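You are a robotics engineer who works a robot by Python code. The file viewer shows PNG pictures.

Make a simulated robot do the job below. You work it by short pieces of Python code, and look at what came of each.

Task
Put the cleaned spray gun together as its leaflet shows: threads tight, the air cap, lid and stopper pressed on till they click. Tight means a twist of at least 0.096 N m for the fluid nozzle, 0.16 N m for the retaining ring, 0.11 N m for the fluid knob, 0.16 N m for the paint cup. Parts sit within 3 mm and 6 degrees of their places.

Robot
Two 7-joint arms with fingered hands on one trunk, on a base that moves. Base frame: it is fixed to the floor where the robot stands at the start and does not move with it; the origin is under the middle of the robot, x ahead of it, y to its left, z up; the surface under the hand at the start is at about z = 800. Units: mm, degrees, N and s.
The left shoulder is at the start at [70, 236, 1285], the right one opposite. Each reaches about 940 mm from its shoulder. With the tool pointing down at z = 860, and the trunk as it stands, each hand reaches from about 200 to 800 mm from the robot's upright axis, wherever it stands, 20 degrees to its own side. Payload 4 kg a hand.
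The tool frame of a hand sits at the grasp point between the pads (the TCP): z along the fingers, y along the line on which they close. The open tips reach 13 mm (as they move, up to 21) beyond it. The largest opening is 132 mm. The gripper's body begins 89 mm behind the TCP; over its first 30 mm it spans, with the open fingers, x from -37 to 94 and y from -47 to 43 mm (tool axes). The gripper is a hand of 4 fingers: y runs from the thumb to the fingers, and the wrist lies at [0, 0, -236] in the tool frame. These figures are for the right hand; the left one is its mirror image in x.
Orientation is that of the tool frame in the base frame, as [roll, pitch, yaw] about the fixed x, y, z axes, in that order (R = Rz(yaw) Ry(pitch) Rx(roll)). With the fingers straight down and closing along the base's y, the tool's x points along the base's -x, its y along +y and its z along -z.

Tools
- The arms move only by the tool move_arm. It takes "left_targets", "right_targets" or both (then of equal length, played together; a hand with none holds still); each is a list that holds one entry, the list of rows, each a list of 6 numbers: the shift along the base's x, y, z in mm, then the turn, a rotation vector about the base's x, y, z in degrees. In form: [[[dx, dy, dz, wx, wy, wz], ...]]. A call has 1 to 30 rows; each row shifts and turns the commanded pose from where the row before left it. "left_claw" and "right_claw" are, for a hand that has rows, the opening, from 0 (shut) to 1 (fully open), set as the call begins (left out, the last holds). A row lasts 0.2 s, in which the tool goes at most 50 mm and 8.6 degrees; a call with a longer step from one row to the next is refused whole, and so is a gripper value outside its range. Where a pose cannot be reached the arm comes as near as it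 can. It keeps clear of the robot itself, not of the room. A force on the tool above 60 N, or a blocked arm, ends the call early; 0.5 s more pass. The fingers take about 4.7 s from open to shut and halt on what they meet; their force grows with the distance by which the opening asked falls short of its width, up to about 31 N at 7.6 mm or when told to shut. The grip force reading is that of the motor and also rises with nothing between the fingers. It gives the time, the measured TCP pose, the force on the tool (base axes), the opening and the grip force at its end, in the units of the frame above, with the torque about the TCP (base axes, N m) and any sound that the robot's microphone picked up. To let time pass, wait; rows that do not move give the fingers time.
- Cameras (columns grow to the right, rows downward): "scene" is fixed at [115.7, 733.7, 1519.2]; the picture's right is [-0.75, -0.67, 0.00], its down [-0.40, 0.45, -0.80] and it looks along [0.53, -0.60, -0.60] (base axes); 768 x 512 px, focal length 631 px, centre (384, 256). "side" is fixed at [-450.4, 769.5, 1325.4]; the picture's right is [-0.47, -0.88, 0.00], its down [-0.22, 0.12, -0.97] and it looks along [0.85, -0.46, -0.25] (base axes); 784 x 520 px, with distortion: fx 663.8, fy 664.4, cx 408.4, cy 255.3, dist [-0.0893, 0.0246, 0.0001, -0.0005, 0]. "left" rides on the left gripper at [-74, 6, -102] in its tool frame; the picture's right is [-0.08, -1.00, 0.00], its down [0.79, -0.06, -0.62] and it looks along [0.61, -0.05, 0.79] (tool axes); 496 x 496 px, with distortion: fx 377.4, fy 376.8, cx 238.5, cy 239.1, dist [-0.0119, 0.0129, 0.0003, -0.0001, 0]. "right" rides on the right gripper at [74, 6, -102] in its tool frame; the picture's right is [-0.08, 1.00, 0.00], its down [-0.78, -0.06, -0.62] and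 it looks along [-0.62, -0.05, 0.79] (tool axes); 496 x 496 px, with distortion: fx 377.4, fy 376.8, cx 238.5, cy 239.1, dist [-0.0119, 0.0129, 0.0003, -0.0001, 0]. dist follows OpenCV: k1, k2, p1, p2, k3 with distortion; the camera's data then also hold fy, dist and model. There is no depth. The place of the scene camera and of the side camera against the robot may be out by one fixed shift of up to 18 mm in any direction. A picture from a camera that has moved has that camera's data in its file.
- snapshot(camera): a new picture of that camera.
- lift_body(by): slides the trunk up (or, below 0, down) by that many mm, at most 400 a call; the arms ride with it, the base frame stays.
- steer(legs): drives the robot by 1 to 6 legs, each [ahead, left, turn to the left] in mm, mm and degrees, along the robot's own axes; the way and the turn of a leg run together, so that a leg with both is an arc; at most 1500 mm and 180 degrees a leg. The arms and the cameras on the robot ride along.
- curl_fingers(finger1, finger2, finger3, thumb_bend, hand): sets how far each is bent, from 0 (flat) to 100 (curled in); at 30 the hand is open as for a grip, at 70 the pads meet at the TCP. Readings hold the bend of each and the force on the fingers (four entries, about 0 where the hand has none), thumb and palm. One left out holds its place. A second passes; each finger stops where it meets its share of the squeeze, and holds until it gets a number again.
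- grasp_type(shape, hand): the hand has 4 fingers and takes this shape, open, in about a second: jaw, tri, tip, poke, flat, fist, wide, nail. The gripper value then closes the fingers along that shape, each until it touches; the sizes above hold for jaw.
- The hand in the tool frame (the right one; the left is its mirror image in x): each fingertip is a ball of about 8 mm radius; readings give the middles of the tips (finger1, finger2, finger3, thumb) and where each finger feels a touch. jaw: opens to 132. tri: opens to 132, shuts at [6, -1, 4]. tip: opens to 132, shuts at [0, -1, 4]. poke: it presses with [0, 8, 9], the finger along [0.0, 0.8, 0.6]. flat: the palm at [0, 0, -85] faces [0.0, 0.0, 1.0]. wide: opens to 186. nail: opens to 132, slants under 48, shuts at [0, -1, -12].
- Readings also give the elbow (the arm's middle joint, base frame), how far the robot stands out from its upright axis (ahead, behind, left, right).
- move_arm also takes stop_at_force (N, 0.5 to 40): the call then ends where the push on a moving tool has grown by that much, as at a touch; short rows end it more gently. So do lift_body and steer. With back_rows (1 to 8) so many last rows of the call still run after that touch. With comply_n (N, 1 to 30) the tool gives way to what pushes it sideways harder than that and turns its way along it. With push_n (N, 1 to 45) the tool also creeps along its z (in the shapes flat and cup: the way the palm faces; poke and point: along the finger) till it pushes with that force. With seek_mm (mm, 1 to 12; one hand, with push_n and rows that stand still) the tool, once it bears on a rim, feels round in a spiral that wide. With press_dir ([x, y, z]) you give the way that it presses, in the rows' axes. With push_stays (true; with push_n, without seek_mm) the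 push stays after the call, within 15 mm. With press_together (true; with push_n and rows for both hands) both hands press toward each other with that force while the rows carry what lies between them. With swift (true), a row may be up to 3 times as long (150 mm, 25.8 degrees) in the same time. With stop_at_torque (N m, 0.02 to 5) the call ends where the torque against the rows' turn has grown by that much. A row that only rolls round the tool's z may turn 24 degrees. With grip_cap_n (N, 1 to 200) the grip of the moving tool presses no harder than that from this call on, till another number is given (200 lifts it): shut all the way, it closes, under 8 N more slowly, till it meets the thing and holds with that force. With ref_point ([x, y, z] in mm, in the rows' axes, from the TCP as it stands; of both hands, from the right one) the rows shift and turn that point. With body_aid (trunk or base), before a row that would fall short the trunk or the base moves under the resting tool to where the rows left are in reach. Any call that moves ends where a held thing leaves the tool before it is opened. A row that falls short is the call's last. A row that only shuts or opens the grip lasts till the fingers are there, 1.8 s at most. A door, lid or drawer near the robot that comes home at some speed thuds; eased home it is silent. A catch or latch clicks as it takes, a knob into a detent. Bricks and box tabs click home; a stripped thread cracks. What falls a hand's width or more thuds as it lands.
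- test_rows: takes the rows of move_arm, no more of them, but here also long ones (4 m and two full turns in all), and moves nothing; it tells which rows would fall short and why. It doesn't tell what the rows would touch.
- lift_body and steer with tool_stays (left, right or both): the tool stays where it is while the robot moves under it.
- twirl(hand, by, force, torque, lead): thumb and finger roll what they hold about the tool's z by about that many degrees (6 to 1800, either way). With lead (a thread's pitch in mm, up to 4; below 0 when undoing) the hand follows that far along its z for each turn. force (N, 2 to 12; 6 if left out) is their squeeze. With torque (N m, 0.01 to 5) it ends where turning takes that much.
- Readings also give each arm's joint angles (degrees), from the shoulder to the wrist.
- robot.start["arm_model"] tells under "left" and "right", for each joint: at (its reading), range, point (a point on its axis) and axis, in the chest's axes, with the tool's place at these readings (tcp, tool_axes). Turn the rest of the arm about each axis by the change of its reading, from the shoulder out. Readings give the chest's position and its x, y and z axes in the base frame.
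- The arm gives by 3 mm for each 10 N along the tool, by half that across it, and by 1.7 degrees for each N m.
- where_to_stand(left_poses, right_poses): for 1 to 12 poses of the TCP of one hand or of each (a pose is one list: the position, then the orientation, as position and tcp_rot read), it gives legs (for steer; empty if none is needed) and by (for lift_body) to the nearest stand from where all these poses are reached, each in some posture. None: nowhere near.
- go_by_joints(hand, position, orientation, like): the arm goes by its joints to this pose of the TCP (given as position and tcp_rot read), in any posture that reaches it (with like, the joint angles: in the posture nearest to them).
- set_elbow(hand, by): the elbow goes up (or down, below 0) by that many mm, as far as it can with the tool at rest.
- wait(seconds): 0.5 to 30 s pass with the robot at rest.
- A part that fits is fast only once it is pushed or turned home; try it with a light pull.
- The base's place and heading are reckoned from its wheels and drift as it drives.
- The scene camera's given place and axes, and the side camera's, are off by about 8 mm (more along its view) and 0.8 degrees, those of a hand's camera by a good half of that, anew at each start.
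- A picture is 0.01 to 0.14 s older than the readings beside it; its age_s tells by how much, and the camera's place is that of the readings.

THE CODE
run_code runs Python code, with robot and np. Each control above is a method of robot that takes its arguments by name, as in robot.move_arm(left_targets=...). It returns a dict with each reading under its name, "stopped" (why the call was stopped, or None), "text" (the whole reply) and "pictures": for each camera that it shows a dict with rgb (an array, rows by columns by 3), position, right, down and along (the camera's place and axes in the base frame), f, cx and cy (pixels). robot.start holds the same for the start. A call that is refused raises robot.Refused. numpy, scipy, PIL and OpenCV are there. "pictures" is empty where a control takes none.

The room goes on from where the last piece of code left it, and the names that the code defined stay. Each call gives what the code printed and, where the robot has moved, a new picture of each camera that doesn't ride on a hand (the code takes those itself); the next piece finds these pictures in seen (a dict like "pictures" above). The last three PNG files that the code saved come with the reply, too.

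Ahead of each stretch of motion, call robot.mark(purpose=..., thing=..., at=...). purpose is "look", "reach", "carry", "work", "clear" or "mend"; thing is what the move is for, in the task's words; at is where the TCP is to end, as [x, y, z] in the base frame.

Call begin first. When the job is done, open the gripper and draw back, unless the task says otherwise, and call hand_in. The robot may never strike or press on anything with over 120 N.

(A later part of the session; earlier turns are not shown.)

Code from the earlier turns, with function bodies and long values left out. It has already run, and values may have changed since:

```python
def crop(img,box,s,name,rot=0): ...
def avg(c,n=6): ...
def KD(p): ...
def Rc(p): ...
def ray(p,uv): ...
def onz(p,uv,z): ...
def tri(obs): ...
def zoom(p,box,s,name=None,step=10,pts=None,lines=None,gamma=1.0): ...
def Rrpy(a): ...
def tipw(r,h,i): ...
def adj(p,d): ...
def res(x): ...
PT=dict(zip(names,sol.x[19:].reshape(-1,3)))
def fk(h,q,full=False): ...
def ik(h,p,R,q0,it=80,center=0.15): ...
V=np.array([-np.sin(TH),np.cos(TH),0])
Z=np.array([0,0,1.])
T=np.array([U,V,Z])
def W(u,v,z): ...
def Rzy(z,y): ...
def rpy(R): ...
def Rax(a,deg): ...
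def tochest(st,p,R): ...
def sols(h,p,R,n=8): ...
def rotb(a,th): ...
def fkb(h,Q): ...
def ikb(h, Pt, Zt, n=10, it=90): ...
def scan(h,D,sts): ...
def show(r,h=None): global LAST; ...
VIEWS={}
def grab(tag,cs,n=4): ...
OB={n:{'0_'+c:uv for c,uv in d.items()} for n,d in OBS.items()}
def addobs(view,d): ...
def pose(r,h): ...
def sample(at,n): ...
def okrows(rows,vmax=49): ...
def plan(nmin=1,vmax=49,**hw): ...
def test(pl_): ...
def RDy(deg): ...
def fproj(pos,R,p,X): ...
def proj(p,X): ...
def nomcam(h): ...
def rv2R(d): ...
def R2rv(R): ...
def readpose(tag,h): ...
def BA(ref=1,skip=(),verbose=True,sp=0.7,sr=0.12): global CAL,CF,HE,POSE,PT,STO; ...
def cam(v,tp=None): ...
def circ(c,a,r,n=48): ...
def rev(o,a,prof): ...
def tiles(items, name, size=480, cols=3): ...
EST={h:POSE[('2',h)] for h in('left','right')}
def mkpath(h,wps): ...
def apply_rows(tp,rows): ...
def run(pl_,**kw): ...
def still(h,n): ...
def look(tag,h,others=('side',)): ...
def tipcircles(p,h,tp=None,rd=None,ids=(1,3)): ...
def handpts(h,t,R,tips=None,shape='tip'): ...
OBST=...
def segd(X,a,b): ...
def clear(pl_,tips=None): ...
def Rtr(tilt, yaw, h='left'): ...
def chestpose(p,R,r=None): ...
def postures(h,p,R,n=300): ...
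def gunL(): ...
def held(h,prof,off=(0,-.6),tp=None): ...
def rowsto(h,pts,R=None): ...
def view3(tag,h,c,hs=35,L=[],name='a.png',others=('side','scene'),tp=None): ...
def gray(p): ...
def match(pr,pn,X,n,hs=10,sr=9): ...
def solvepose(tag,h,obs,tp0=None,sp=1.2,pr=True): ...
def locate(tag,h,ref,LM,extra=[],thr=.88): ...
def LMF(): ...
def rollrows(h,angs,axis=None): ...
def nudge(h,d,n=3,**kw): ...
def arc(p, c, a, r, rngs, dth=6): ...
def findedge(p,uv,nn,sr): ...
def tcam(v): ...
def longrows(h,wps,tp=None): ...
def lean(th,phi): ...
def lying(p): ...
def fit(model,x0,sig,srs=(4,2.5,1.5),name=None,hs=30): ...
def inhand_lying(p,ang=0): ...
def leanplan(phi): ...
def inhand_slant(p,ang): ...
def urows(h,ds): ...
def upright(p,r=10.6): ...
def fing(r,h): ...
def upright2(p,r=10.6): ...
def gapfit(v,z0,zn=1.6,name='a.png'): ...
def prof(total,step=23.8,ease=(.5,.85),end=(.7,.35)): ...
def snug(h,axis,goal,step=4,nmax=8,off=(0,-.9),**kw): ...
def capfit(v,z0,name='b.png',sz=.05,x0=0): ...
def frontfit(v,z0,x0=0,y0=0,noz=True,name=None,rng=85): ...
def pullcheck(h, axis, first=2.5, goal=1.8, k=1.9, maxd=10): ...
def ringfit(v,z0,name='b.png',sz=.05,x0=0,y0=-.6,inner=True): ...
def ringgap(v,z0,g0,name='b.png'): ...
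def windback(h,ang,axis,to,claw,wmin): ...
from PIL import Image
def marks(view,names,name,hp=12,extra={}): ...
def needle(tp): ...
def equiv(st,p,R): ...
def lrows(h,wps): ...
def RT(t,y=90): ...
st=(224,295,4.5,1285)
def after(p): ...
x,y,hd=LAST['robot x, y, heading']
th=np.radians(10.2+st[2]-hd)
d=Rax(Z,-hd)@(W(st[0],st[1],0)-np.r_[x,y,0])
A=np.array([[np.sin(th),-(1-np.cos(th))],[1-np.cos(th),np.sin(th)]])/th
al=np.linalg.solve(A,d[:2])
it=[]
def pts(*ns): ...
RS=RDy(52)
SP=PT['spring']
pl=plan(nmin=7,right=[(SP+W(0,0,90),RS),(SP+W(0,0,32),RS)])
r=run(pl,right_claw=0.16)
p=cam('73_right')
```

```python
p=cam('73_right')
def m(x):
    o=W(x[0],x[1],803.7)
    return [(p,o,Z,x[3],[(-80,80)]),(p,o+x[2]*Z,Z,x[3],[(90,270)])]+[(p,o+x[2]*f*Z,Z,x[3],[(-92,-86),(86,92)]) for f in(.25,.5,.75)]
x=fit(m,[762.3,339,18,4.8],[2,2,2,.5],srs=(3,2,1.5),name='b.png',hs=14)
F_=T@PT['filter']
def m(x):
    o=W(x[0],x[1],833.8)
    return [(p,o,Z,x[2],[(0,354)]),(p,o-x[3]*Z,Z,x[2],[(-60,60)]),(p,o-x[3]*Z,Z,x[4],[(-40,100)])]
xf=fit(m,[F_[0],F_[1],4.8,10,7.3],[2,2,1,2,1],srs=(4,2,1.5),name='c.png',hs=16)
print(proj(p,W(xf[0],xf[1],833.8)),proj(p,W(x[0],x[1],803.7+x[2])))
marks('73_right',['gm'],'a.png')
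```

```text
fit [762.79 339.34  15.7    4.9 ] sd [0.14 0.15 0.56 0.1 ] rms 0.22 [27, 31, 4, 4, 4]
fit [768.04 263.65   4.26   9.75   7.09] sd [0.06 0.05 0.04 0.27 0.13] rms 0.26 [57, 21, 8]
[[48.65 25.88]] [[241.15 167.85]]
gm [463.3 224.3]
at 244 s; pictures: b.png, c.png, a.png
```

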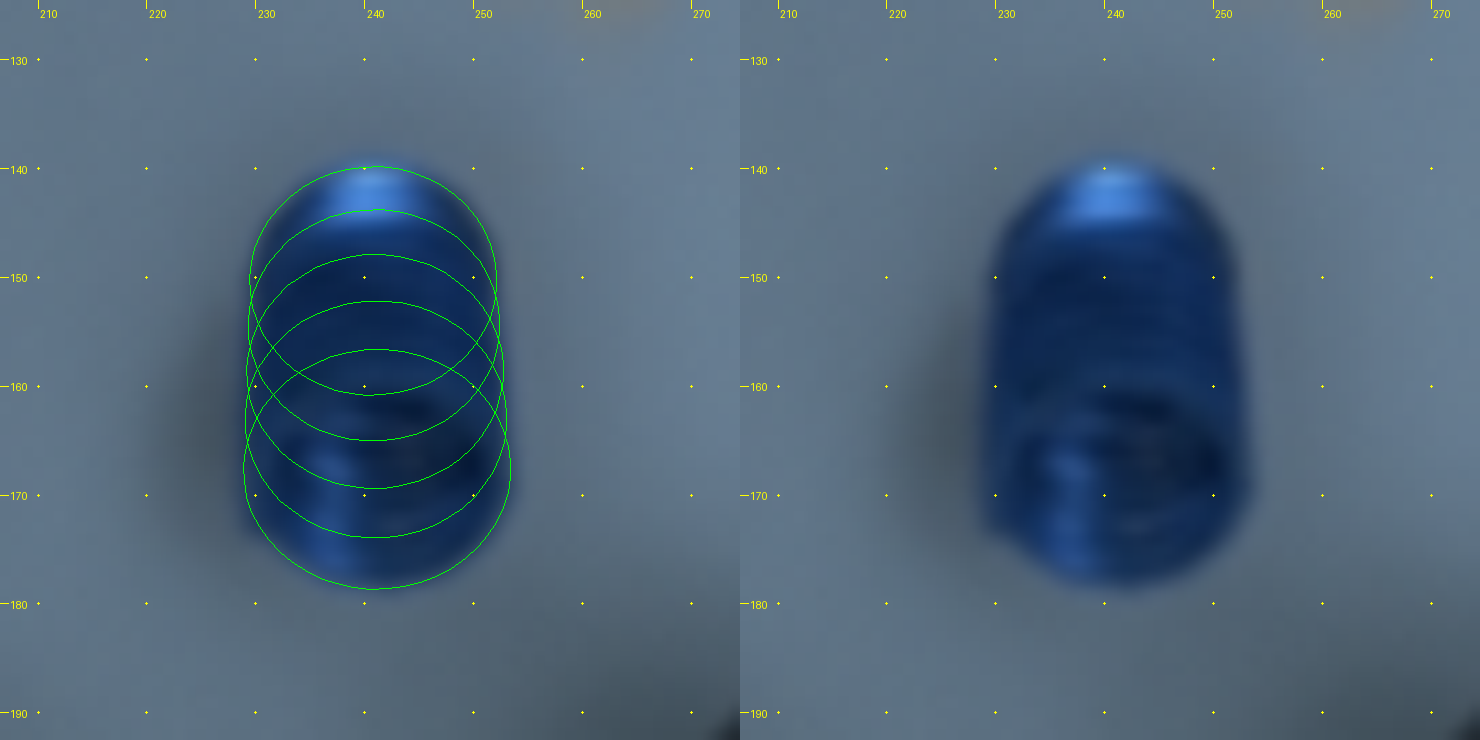

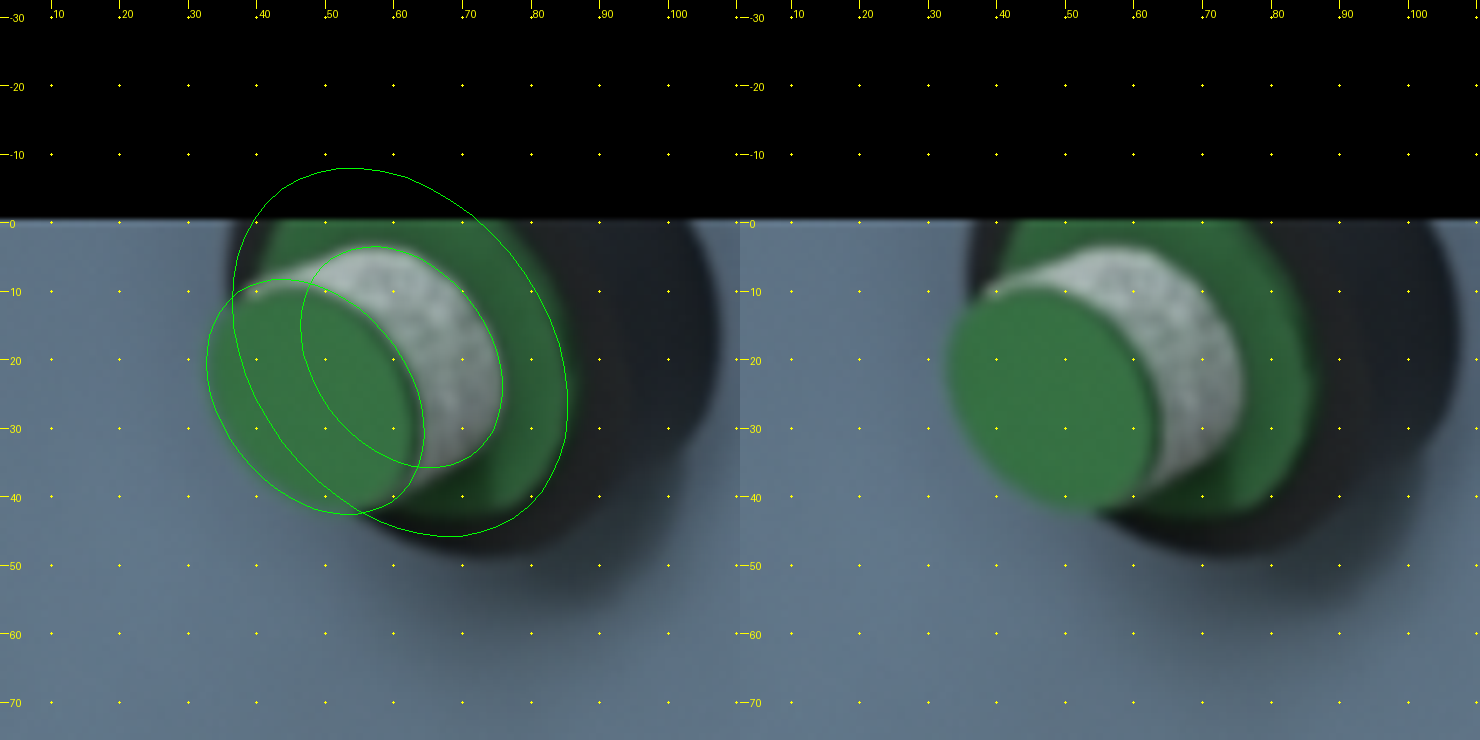

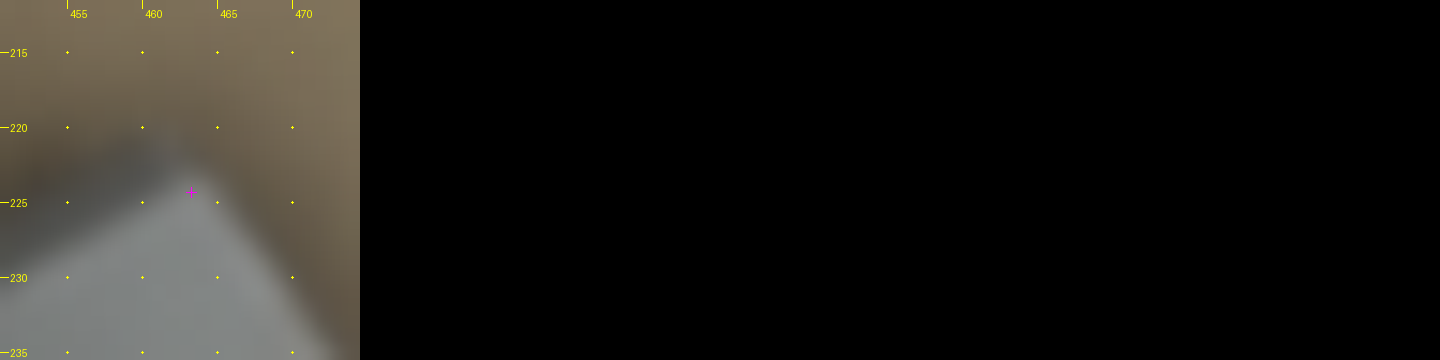

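```python
L=rev(W(762.5,339.1,803.5),Z,[(0,4.7),(18,4.7)])
cand=[]
for v in VIEWS:
    try:
        p=cam(v); d=SP-8*Z-p['position']; uv=proj(p,SP-8*Z)[0]
        if d@p['along']>0 and 15<uv[0]<p['rgb'].shape[1]-15 and 15<uv[1]<p['rgb'].shape[0]-15 and v.split('_')[1] in('left','right'):
            cand.append((round(p['f']*np.hypot(d[0],d[1])/(d@d),2),v,uv.round()))
    except Exception as e: pass
cand.sort(key=lambda a:-a[0]); print(cand[:25])
vs=[c[1] for c in cand[:4]]+['66_right','72_side']
tiles([(cam(v),SP-10*Z,18,L) for v in vs],'a.png',size=480,cols=3)
```

```text
[(np.float64(1.1), '73_right', array([242., 162.])), (np.float64(1.02), '2_left', array([456., 276.])), (np.float64(0.72), '69_right', array([178., 343.])), (np.float64(0.72), '70_right', array([178., 342.])), (np.float64(0.71), '68_right', array([178., 342.])), (np.float64(0.67), '67_right', array([189., 374.])), (np.float64(0.66), '66_right', array([190., 385.])), (np.float64(0.51), '71_right', array([262., 354.])), (np.float64(0.43), '2_right', array([170., 401.])), (np.float64(0.43), '6_right', array([171., 402.])), (np.float64(0.43), '10_right', array([171., 402.])), (np.float64(0.43), '11_right', array([171., 403.])), (np.float64(0.43), '19_right', array([170., 402.])), (np.float64(0.43), '20_right', array([171., 402.])), (np.float64(0.43), '21_right', array([171., 402.])), (np.float64(0.43), '22_right', array([171., 402.])), (np.float64(0.43), '39_right', array([171., 403.])), (np.float64(0.43), '43_right', array([171., 403.])), (np.float64(0.43), '71_left', array([314., 182.])), (np.float64(0.15), '72_right', array([219.,  17.]))]
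at 244 s; pictures: a.png
```

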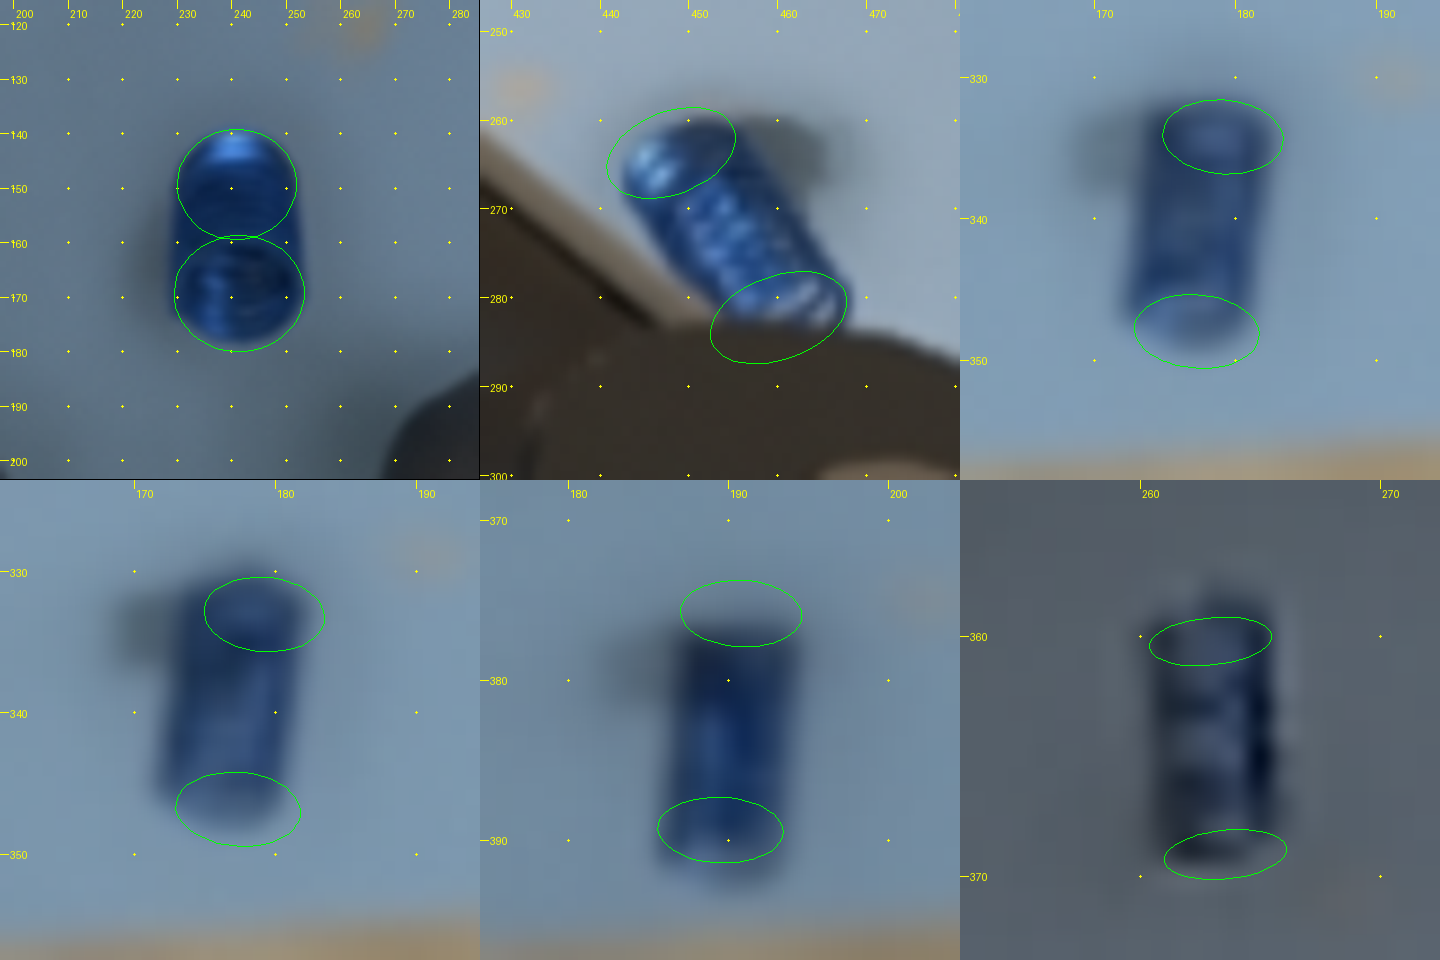

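```python
addobs('73_right',dict(filter=(48.65,25.9),gm=(463.2,222.9)))
OBS_SPRING=OB.pop('spring'); BA(ref=2,verbose=False); print(STO,T@POSE[('73','right')][0])
pts('rear','inlet','knob','filter','cup','lid','stopper')
r=run(urows('right',[(-.5,.4,-8),(-.6,.5,-11),(-.3,.3,-10),(0,0,-5.2)]))
look('74','right',('side','scene')); fing(r,'right')
def springfit(v,name='b.png'):
    p=cam(v); t,R=readpose(v.split('_')[0],'right')[:2]
    def m(x):
        o=W(x[0],x[1],812.5)
        return [(p,o-x[2]/2*Z,Z,x[3],[(-80,80)]),(p,o+x[2]/2*Z,Z,x[3],[(100,260)])]
    x=fit(m,[762.5,339,16,4.8],[2,2,2,.5],srs=(4,2,1.5),name=name,hs=22)
    print('spring in tool',R.T@(W(x[0],x[1],816.5)-t)); return x
x=springfit('74_right')
```

```text
{0: array([-2.56,  2.07,  0.5 ]), 1: array([-0.71,  1.61,  0.17]), 2: array([0., 0., 0.])} [764.42 338.13 855.36]
{'rear': [679.2, 86.7, 959.9], 'inlet': [678.7, 150.8, 996.6], 'knob': [573.7, 261.0, 842.7], 'filter': [768.3, 264.0, 833.8], 'cup': [857.3, 340.4, 890.3], 'lid': [676.6, 279.3, 818.9], 'stopper': [780.2, -76.3, 825.3]}
t=245.4 right uvz=[761.51 338.7  821.4 ] rpy=[-179.8, 0.1, -117.4] F(uvz)=[0.55 0.21 0.7 ] M(uvz)=[0.0, 0.0, -0.03] w=19.9 gf=0.0 q=[93.6, 0.2, -125.9, 78.2, -55.3, 10.2, 31.7]
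   stopped: None {"right joints allow a turn about the tool's z of": [160.0, -220.0]}
   reading-prediction [ 0.18 -1.36  0.33] [-0.02 -0.11  0.2 ]
   look 74 read [761.57 338.06 821.68] est [761.35 339.92 821.1 ]
   tips [[22.3, 101.8, -12.3], [-0.2, 18.7, 5.2], [-22.5, 102.5, -12.2], [0.6, -19.1, 3.9]] [1.0, 64.0, 0.0, 64.0] [0.1, 0.1, 0.0, 0.0, 0.1, 0.0]
fit [762.27 339.28  15.8    4.84] sd [0.11 0.09 0.7  0.17] rms 0.31 [27, 24]
spring in tool [-1.39  0.2   5.18]
at 245 s; pictures: scene, side, b.png
```

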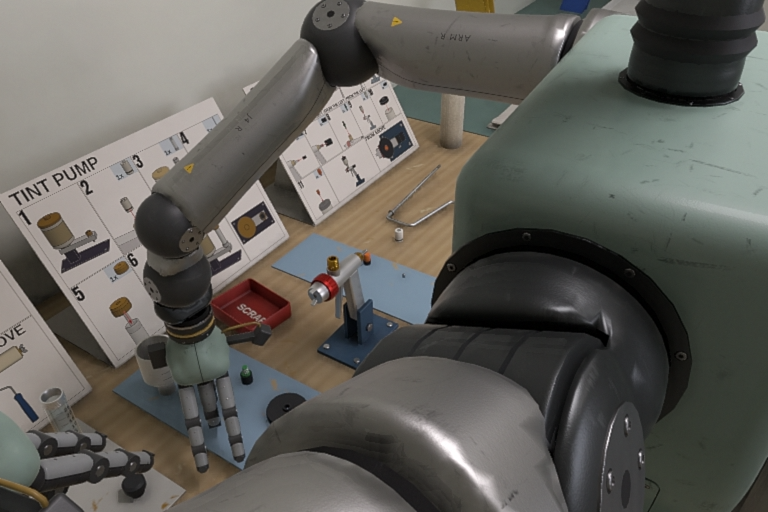

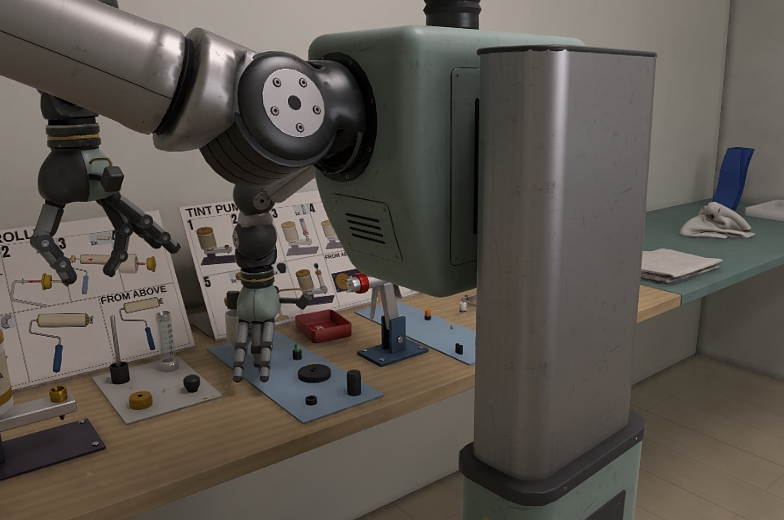

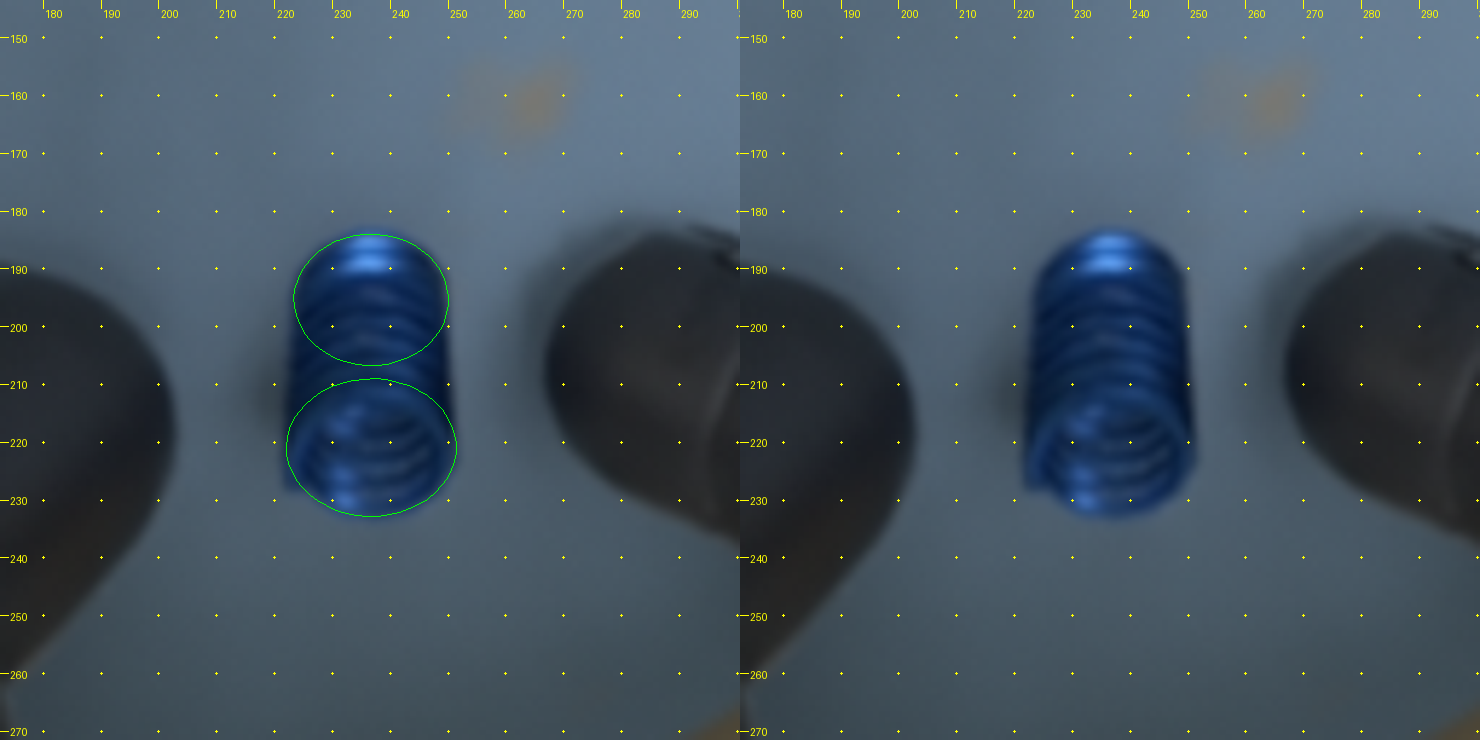

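```python
r=nudge('right',(0.4,1.3,-0.6),n=5,right_claw=0,grip_cap_n=12); fing(r,'right')
look('75','right',())
x=springfit('75_right')
assert 5<r['right_gripper_width']<10
robot.mark(purpose='carry',thing='spring',at=list(map(float,PT['rear']-21*V)))
r=run(urows('right',[(0,0,4),(0,0,9),(0,0,12),(0,0,12)])); fing(r,'right')
look('76','right',('side','scene'))
tp=readpose('76','right')[:2]; SPR=[(0,4.8),(17.3,4.8)]
view3('76','right',tp[0]-8*Z,22,held('right',SPR,off=(0,-.5),tp=tp),'a.png')
```

```text
t=247.1 right uvz=[760.71 340.47 820.9 ] rpy=[-179.8, 0.1, -117.4] F(uvz)=[-0.08  0.12 -0.6 ] M(uvz)=[0.005, -0.031, 0.01] w=5.4 gf=12.1 q=[93.5, 0.0, -125.9, 77.9, -55.3, 10.2, 31.7]
   stopped: None {'left_mean force': [-0.07, -0.05, 0.0], 'right_mean force': [-0.11, 0.18, 0.41], 'right_touch': [None, [0.7, 5.5, 4.9], None, [0.7, -4.8, 4.0]], "right joints allow a turn about the tool's z of": [160.0, -220.0]}
   reading-prediction [-1.04 -0.75  0.4 ] [-0.01 -0.05  0.1 ]
   meanF uvz [-0.08  0.2   0.41]
   tips [[22.1, 89.7, -2.1], [0.1, 10.0, 5.1], [-22.5, 89.0, -2.1], [0.5, -12.3, 2.1]] [14.0, 69.0, 15.0, 68.0] [0.0, 11.4, 0.0, 0.0, 11.4, 0.0]
   look 75 read [761.33 339.98 820.79] est [761.65 341.15 820.54]
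fit [762.48 340.01  15.47   4.78] sd [0.11 0.12 0.74 0.18] rms 0.33 [27, 17]
spring in tool [-0.72 -0.87  4.29]
t=248.4 right uvz=[759.68 337.   858.6 ] rpy=[-179.8, 0.1, -117.4] F(uvz)=[-0.51 -0.01 -0.4 ] M(uvz)=[-0.039, 0.007, 0.02] w=5.4 gf=11.9 q=[97.3, 1.9, -123.3, 82.0, -58.0, 11.3, 33.0]
   stopped: None {'right_touch': [None, [-0.6, 5.2, 5.0], None, [0.0, -4.2, 3.1]], "right joints allow a turn about the tool's z of": [150.0, -220.0]}
   reading-prediction [-1.96 -4.15  1.06] [-0.01 -0.03  0.05]
   tips [[22.6, 84.7, 1.0], [0.1, 10.0, 5.1], [-23.0, 83.9, 2.0], [0.5, -12.3, 2.1]] [19.0, 69.0, 20.0, 68.0] [0.0, 11.3, 0.0, 0.0, 11.3, 0.0]
   look 76 read [759.62 337.56 857.76] est [759.68 337.   858.6 ]
at 248 s; pictures: scene, side, b.png, a.png
```

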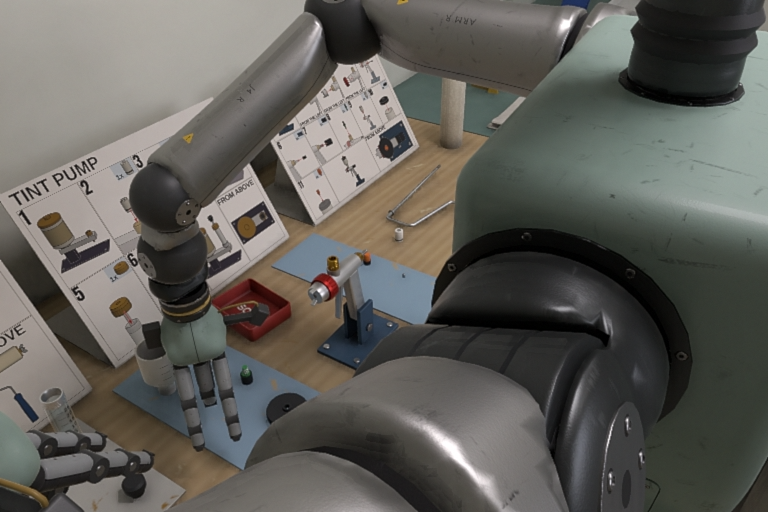

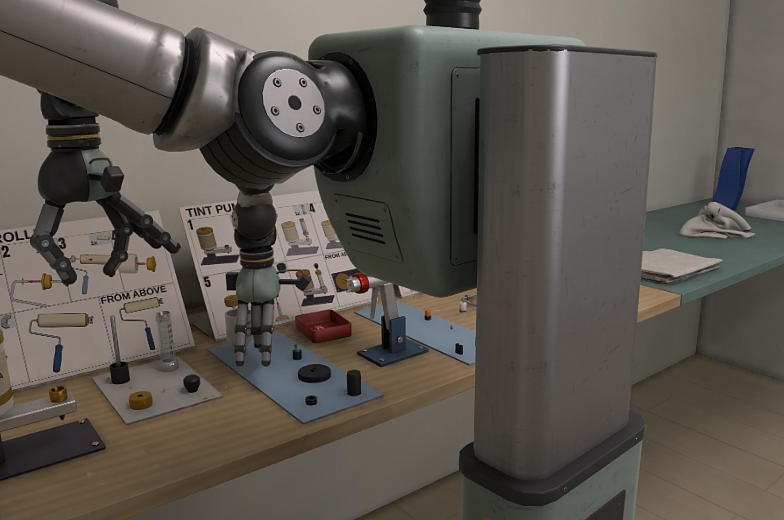

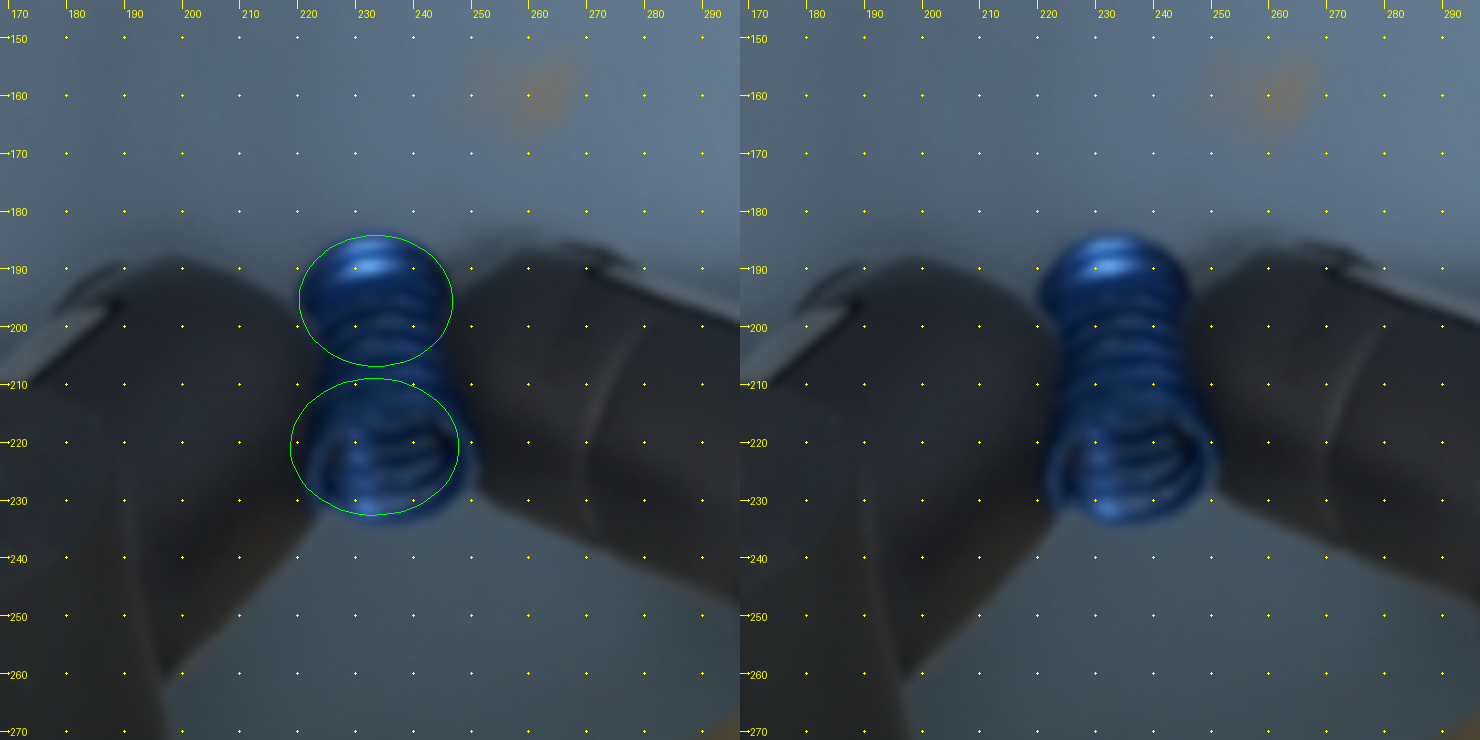

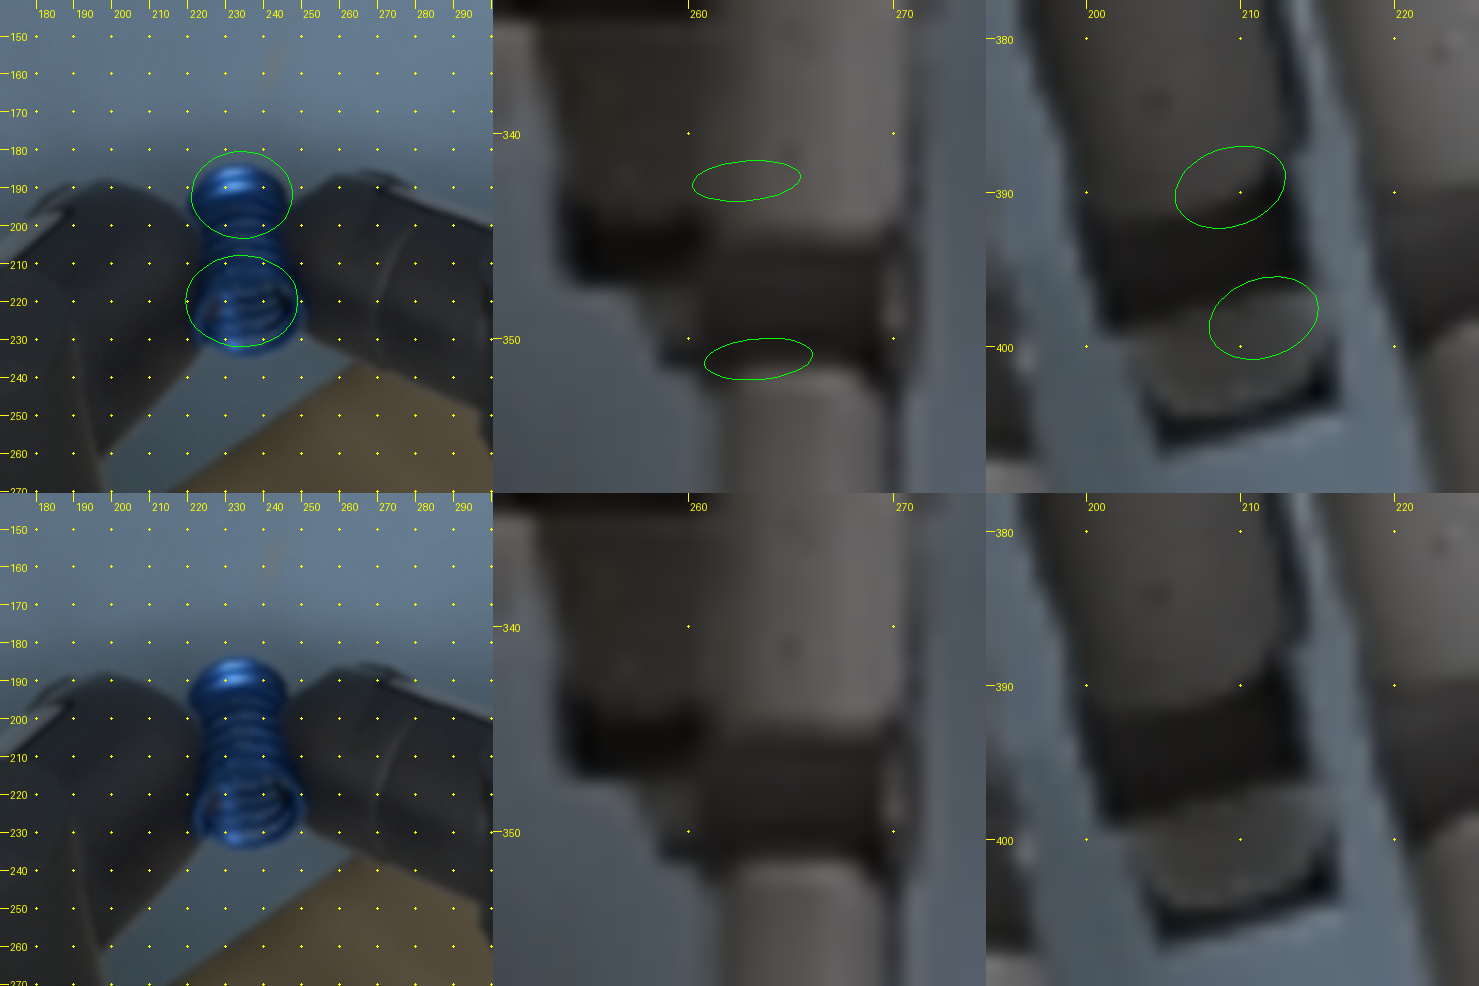

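```python
def sprfit(v,x0=(-.7,-.9,-.7,.2),name='b.png'):
    p=tcam(v)
    def m(x):
        a=np.array([x[0],x[1],16.2]); b=np.array([x[2],x[3],0.4]); ax=(a-b)/np.linalg.norm(a-b)
        return [(p,a,ax,4.82,[(-85,85)]),(p,b,ax,4.82,[(85,275)])]
    return fit(m,x0,[2]*4,srs=(3,2,1.5),name=name,hs=20)
xs=sprfit('76_right'); SA=np.array([xs[0],xs[1],16.2]); SAX=SA-[xs[2],xs[3],.4]; SAX/=np.linalg.norm(SAX); print(SAX)
def align(R,a_tool,a_world):
    a=R@a_tool; c=np.cross(a,a_world); return rv2R(c/np.linalg.norm(c)*np.degrees(np.arcsin(np.linalg.norm(c))))@R
REAR=PT['rear']; TAIL=REAR-19*V
OBST['tail']=(REAR,TAIL,3)
for k in ('needle','spring'): OBST.pop(k,None)
R1=align(RT(90,52),SAX,V); P1=TAIL-9*V-R1@SA; print(T@P1)
pl=plan(right=[(W(750,310,970),RT(5,52)),(W(725,170,1045),RT(35,52)),(W(695,45,1025),RT(68,52)),(P1+W(2,-18,12),RT(86,52)),(P1,R1)]); test(pl); clear(pl)
```

```text
fit [-0.86 -0.88 -1.37 -0.04] sd [0.16 0.12 0.19 0.13] rms 0.36 [29, 31]
[ 0.03 -0.05  1.  ]
[678.29  42.51 958.82]
rows 16 every row is in reach
right fingertips at the last pose, as now bent (base frame): [[581.0, 147.0, 993.0], [652.0, 168.0, 965.0], [610.0, 152.0, 1028.0], [669.0, 170.0, 951.0]]
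right clearance {'barrel': (30, 15), 'inlet': (44, 8), 'cup': (34, 0), 'tail': (11, 15)}
at 248 s; pictures: scene, side, b.png
```

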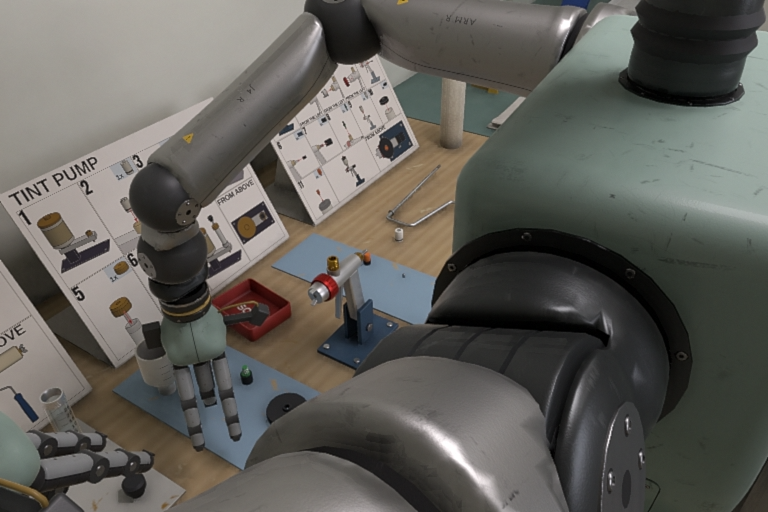

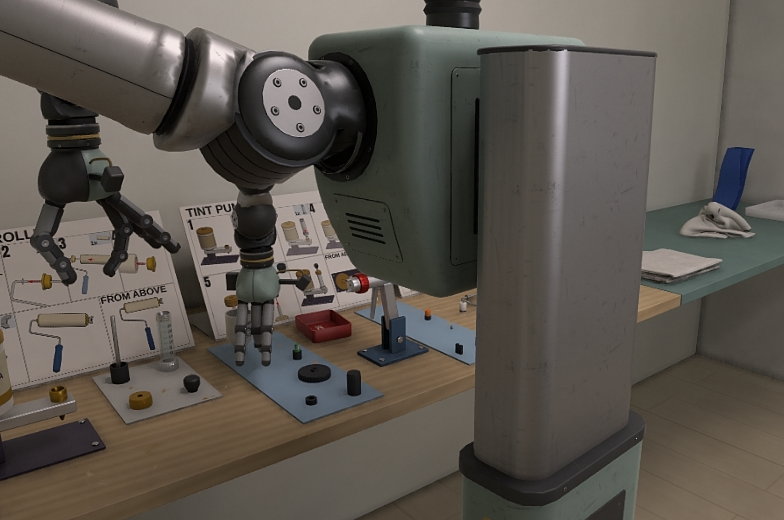

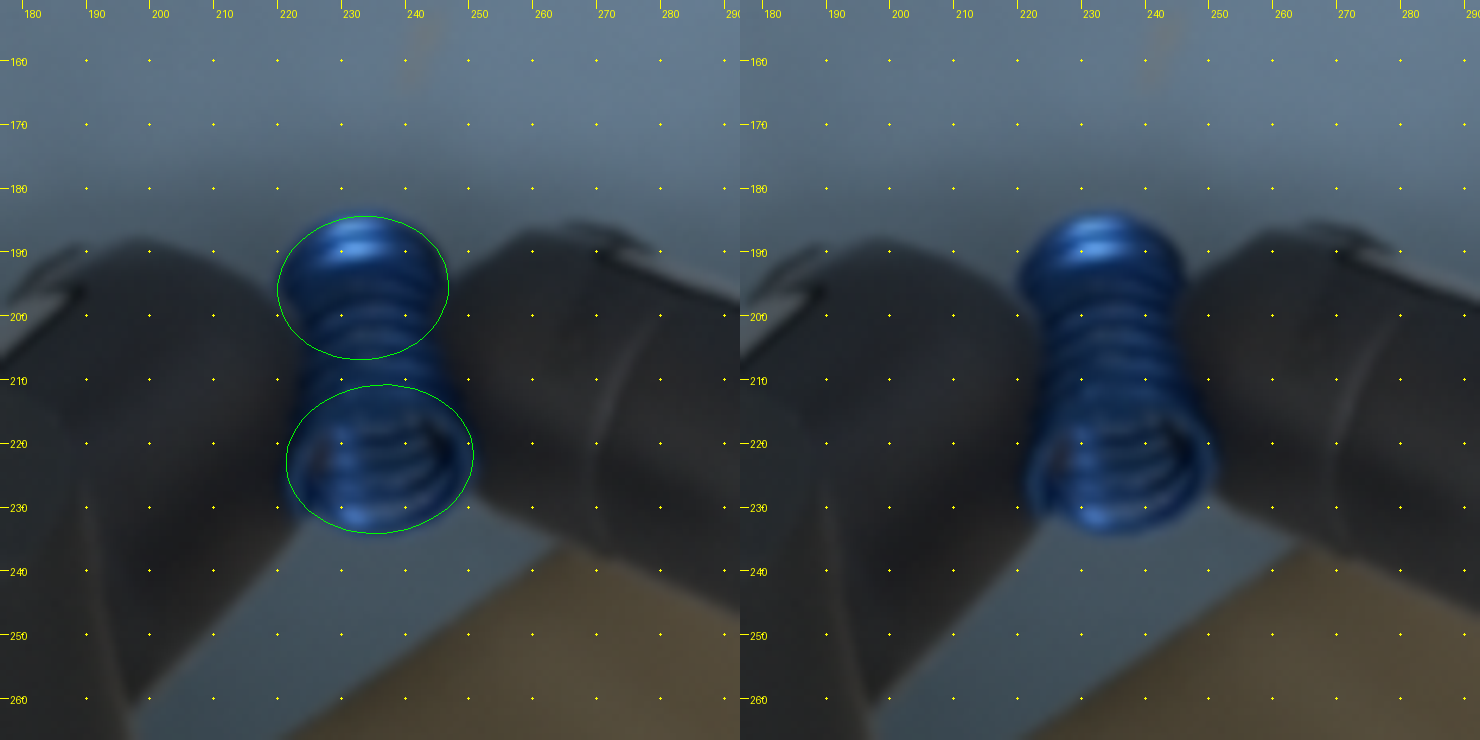

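```python
print('roll',T@tri([(cam('71_side'),(549,208)),(cam('71_scene'),(454,74))])[0])
r=run(pl); fing(r,'right')
look('77','right',('side','scene'))
tp=readpose('77','right')[:2]
def spr(tp): return rev(tp[0]+tp[1]@SA,-tp[1]@SAX,[(0,4.8),(15.8,4.8)])
def LRf(): return rev(REAR,V,[(-19,2.5),(-3,5),(0,5),(0,7.3),(11.8,7.3),(11.8,11.5)])
view3('77','right',TAIL,28,spr(tp)+LRf(),'a.png',others=('scene',))
Image.fromarray(VIEWS['77_right']['rgb']).resize((992,992),Image.LANCZOS).save('b.png')
```

```text
roll [ 886.59 -609.68  979.5 ]
t=252.9 right uvz=[678.72  46.24 957.8 ] rpy=[84.3, 51.6, -173.0] F(uvz)=[ 0.24 -0.35  0.  ] M(uvz)=[-0.01, 0.002, -0.03] w=5.4 gf=11.8 q=[47.9, 71.7, -99.7, 83.3, 35.8, 77.3, 21.7]
   stopped: None {'right_touch': [None, [0.1, 5.4, 5.4], None, [-0.5, -5.3, 3.6]], "right joints allow a turn about the tool's z of": [230.0, -230.0]}
   reading-prediction [ 0.42  3.73 -1.02] [0.18 0.3  0.02]
   tips [[22.6, 84.7, 1.0], [0.1, 10.0, 5.1], [-23.0, 83.9, 2.0], [0.5, -12.3, 2.1]] [19.0, 69.0, 21.0, 68.0] [0.1, 11.3, 0.0, 0.1, 11.2, 0.0]
   look 77 read [679.25  46.08 959.18] est [678.72  46.24 957.8 ]
at 253 s; pictures: scene, side, a.png, b.png
```

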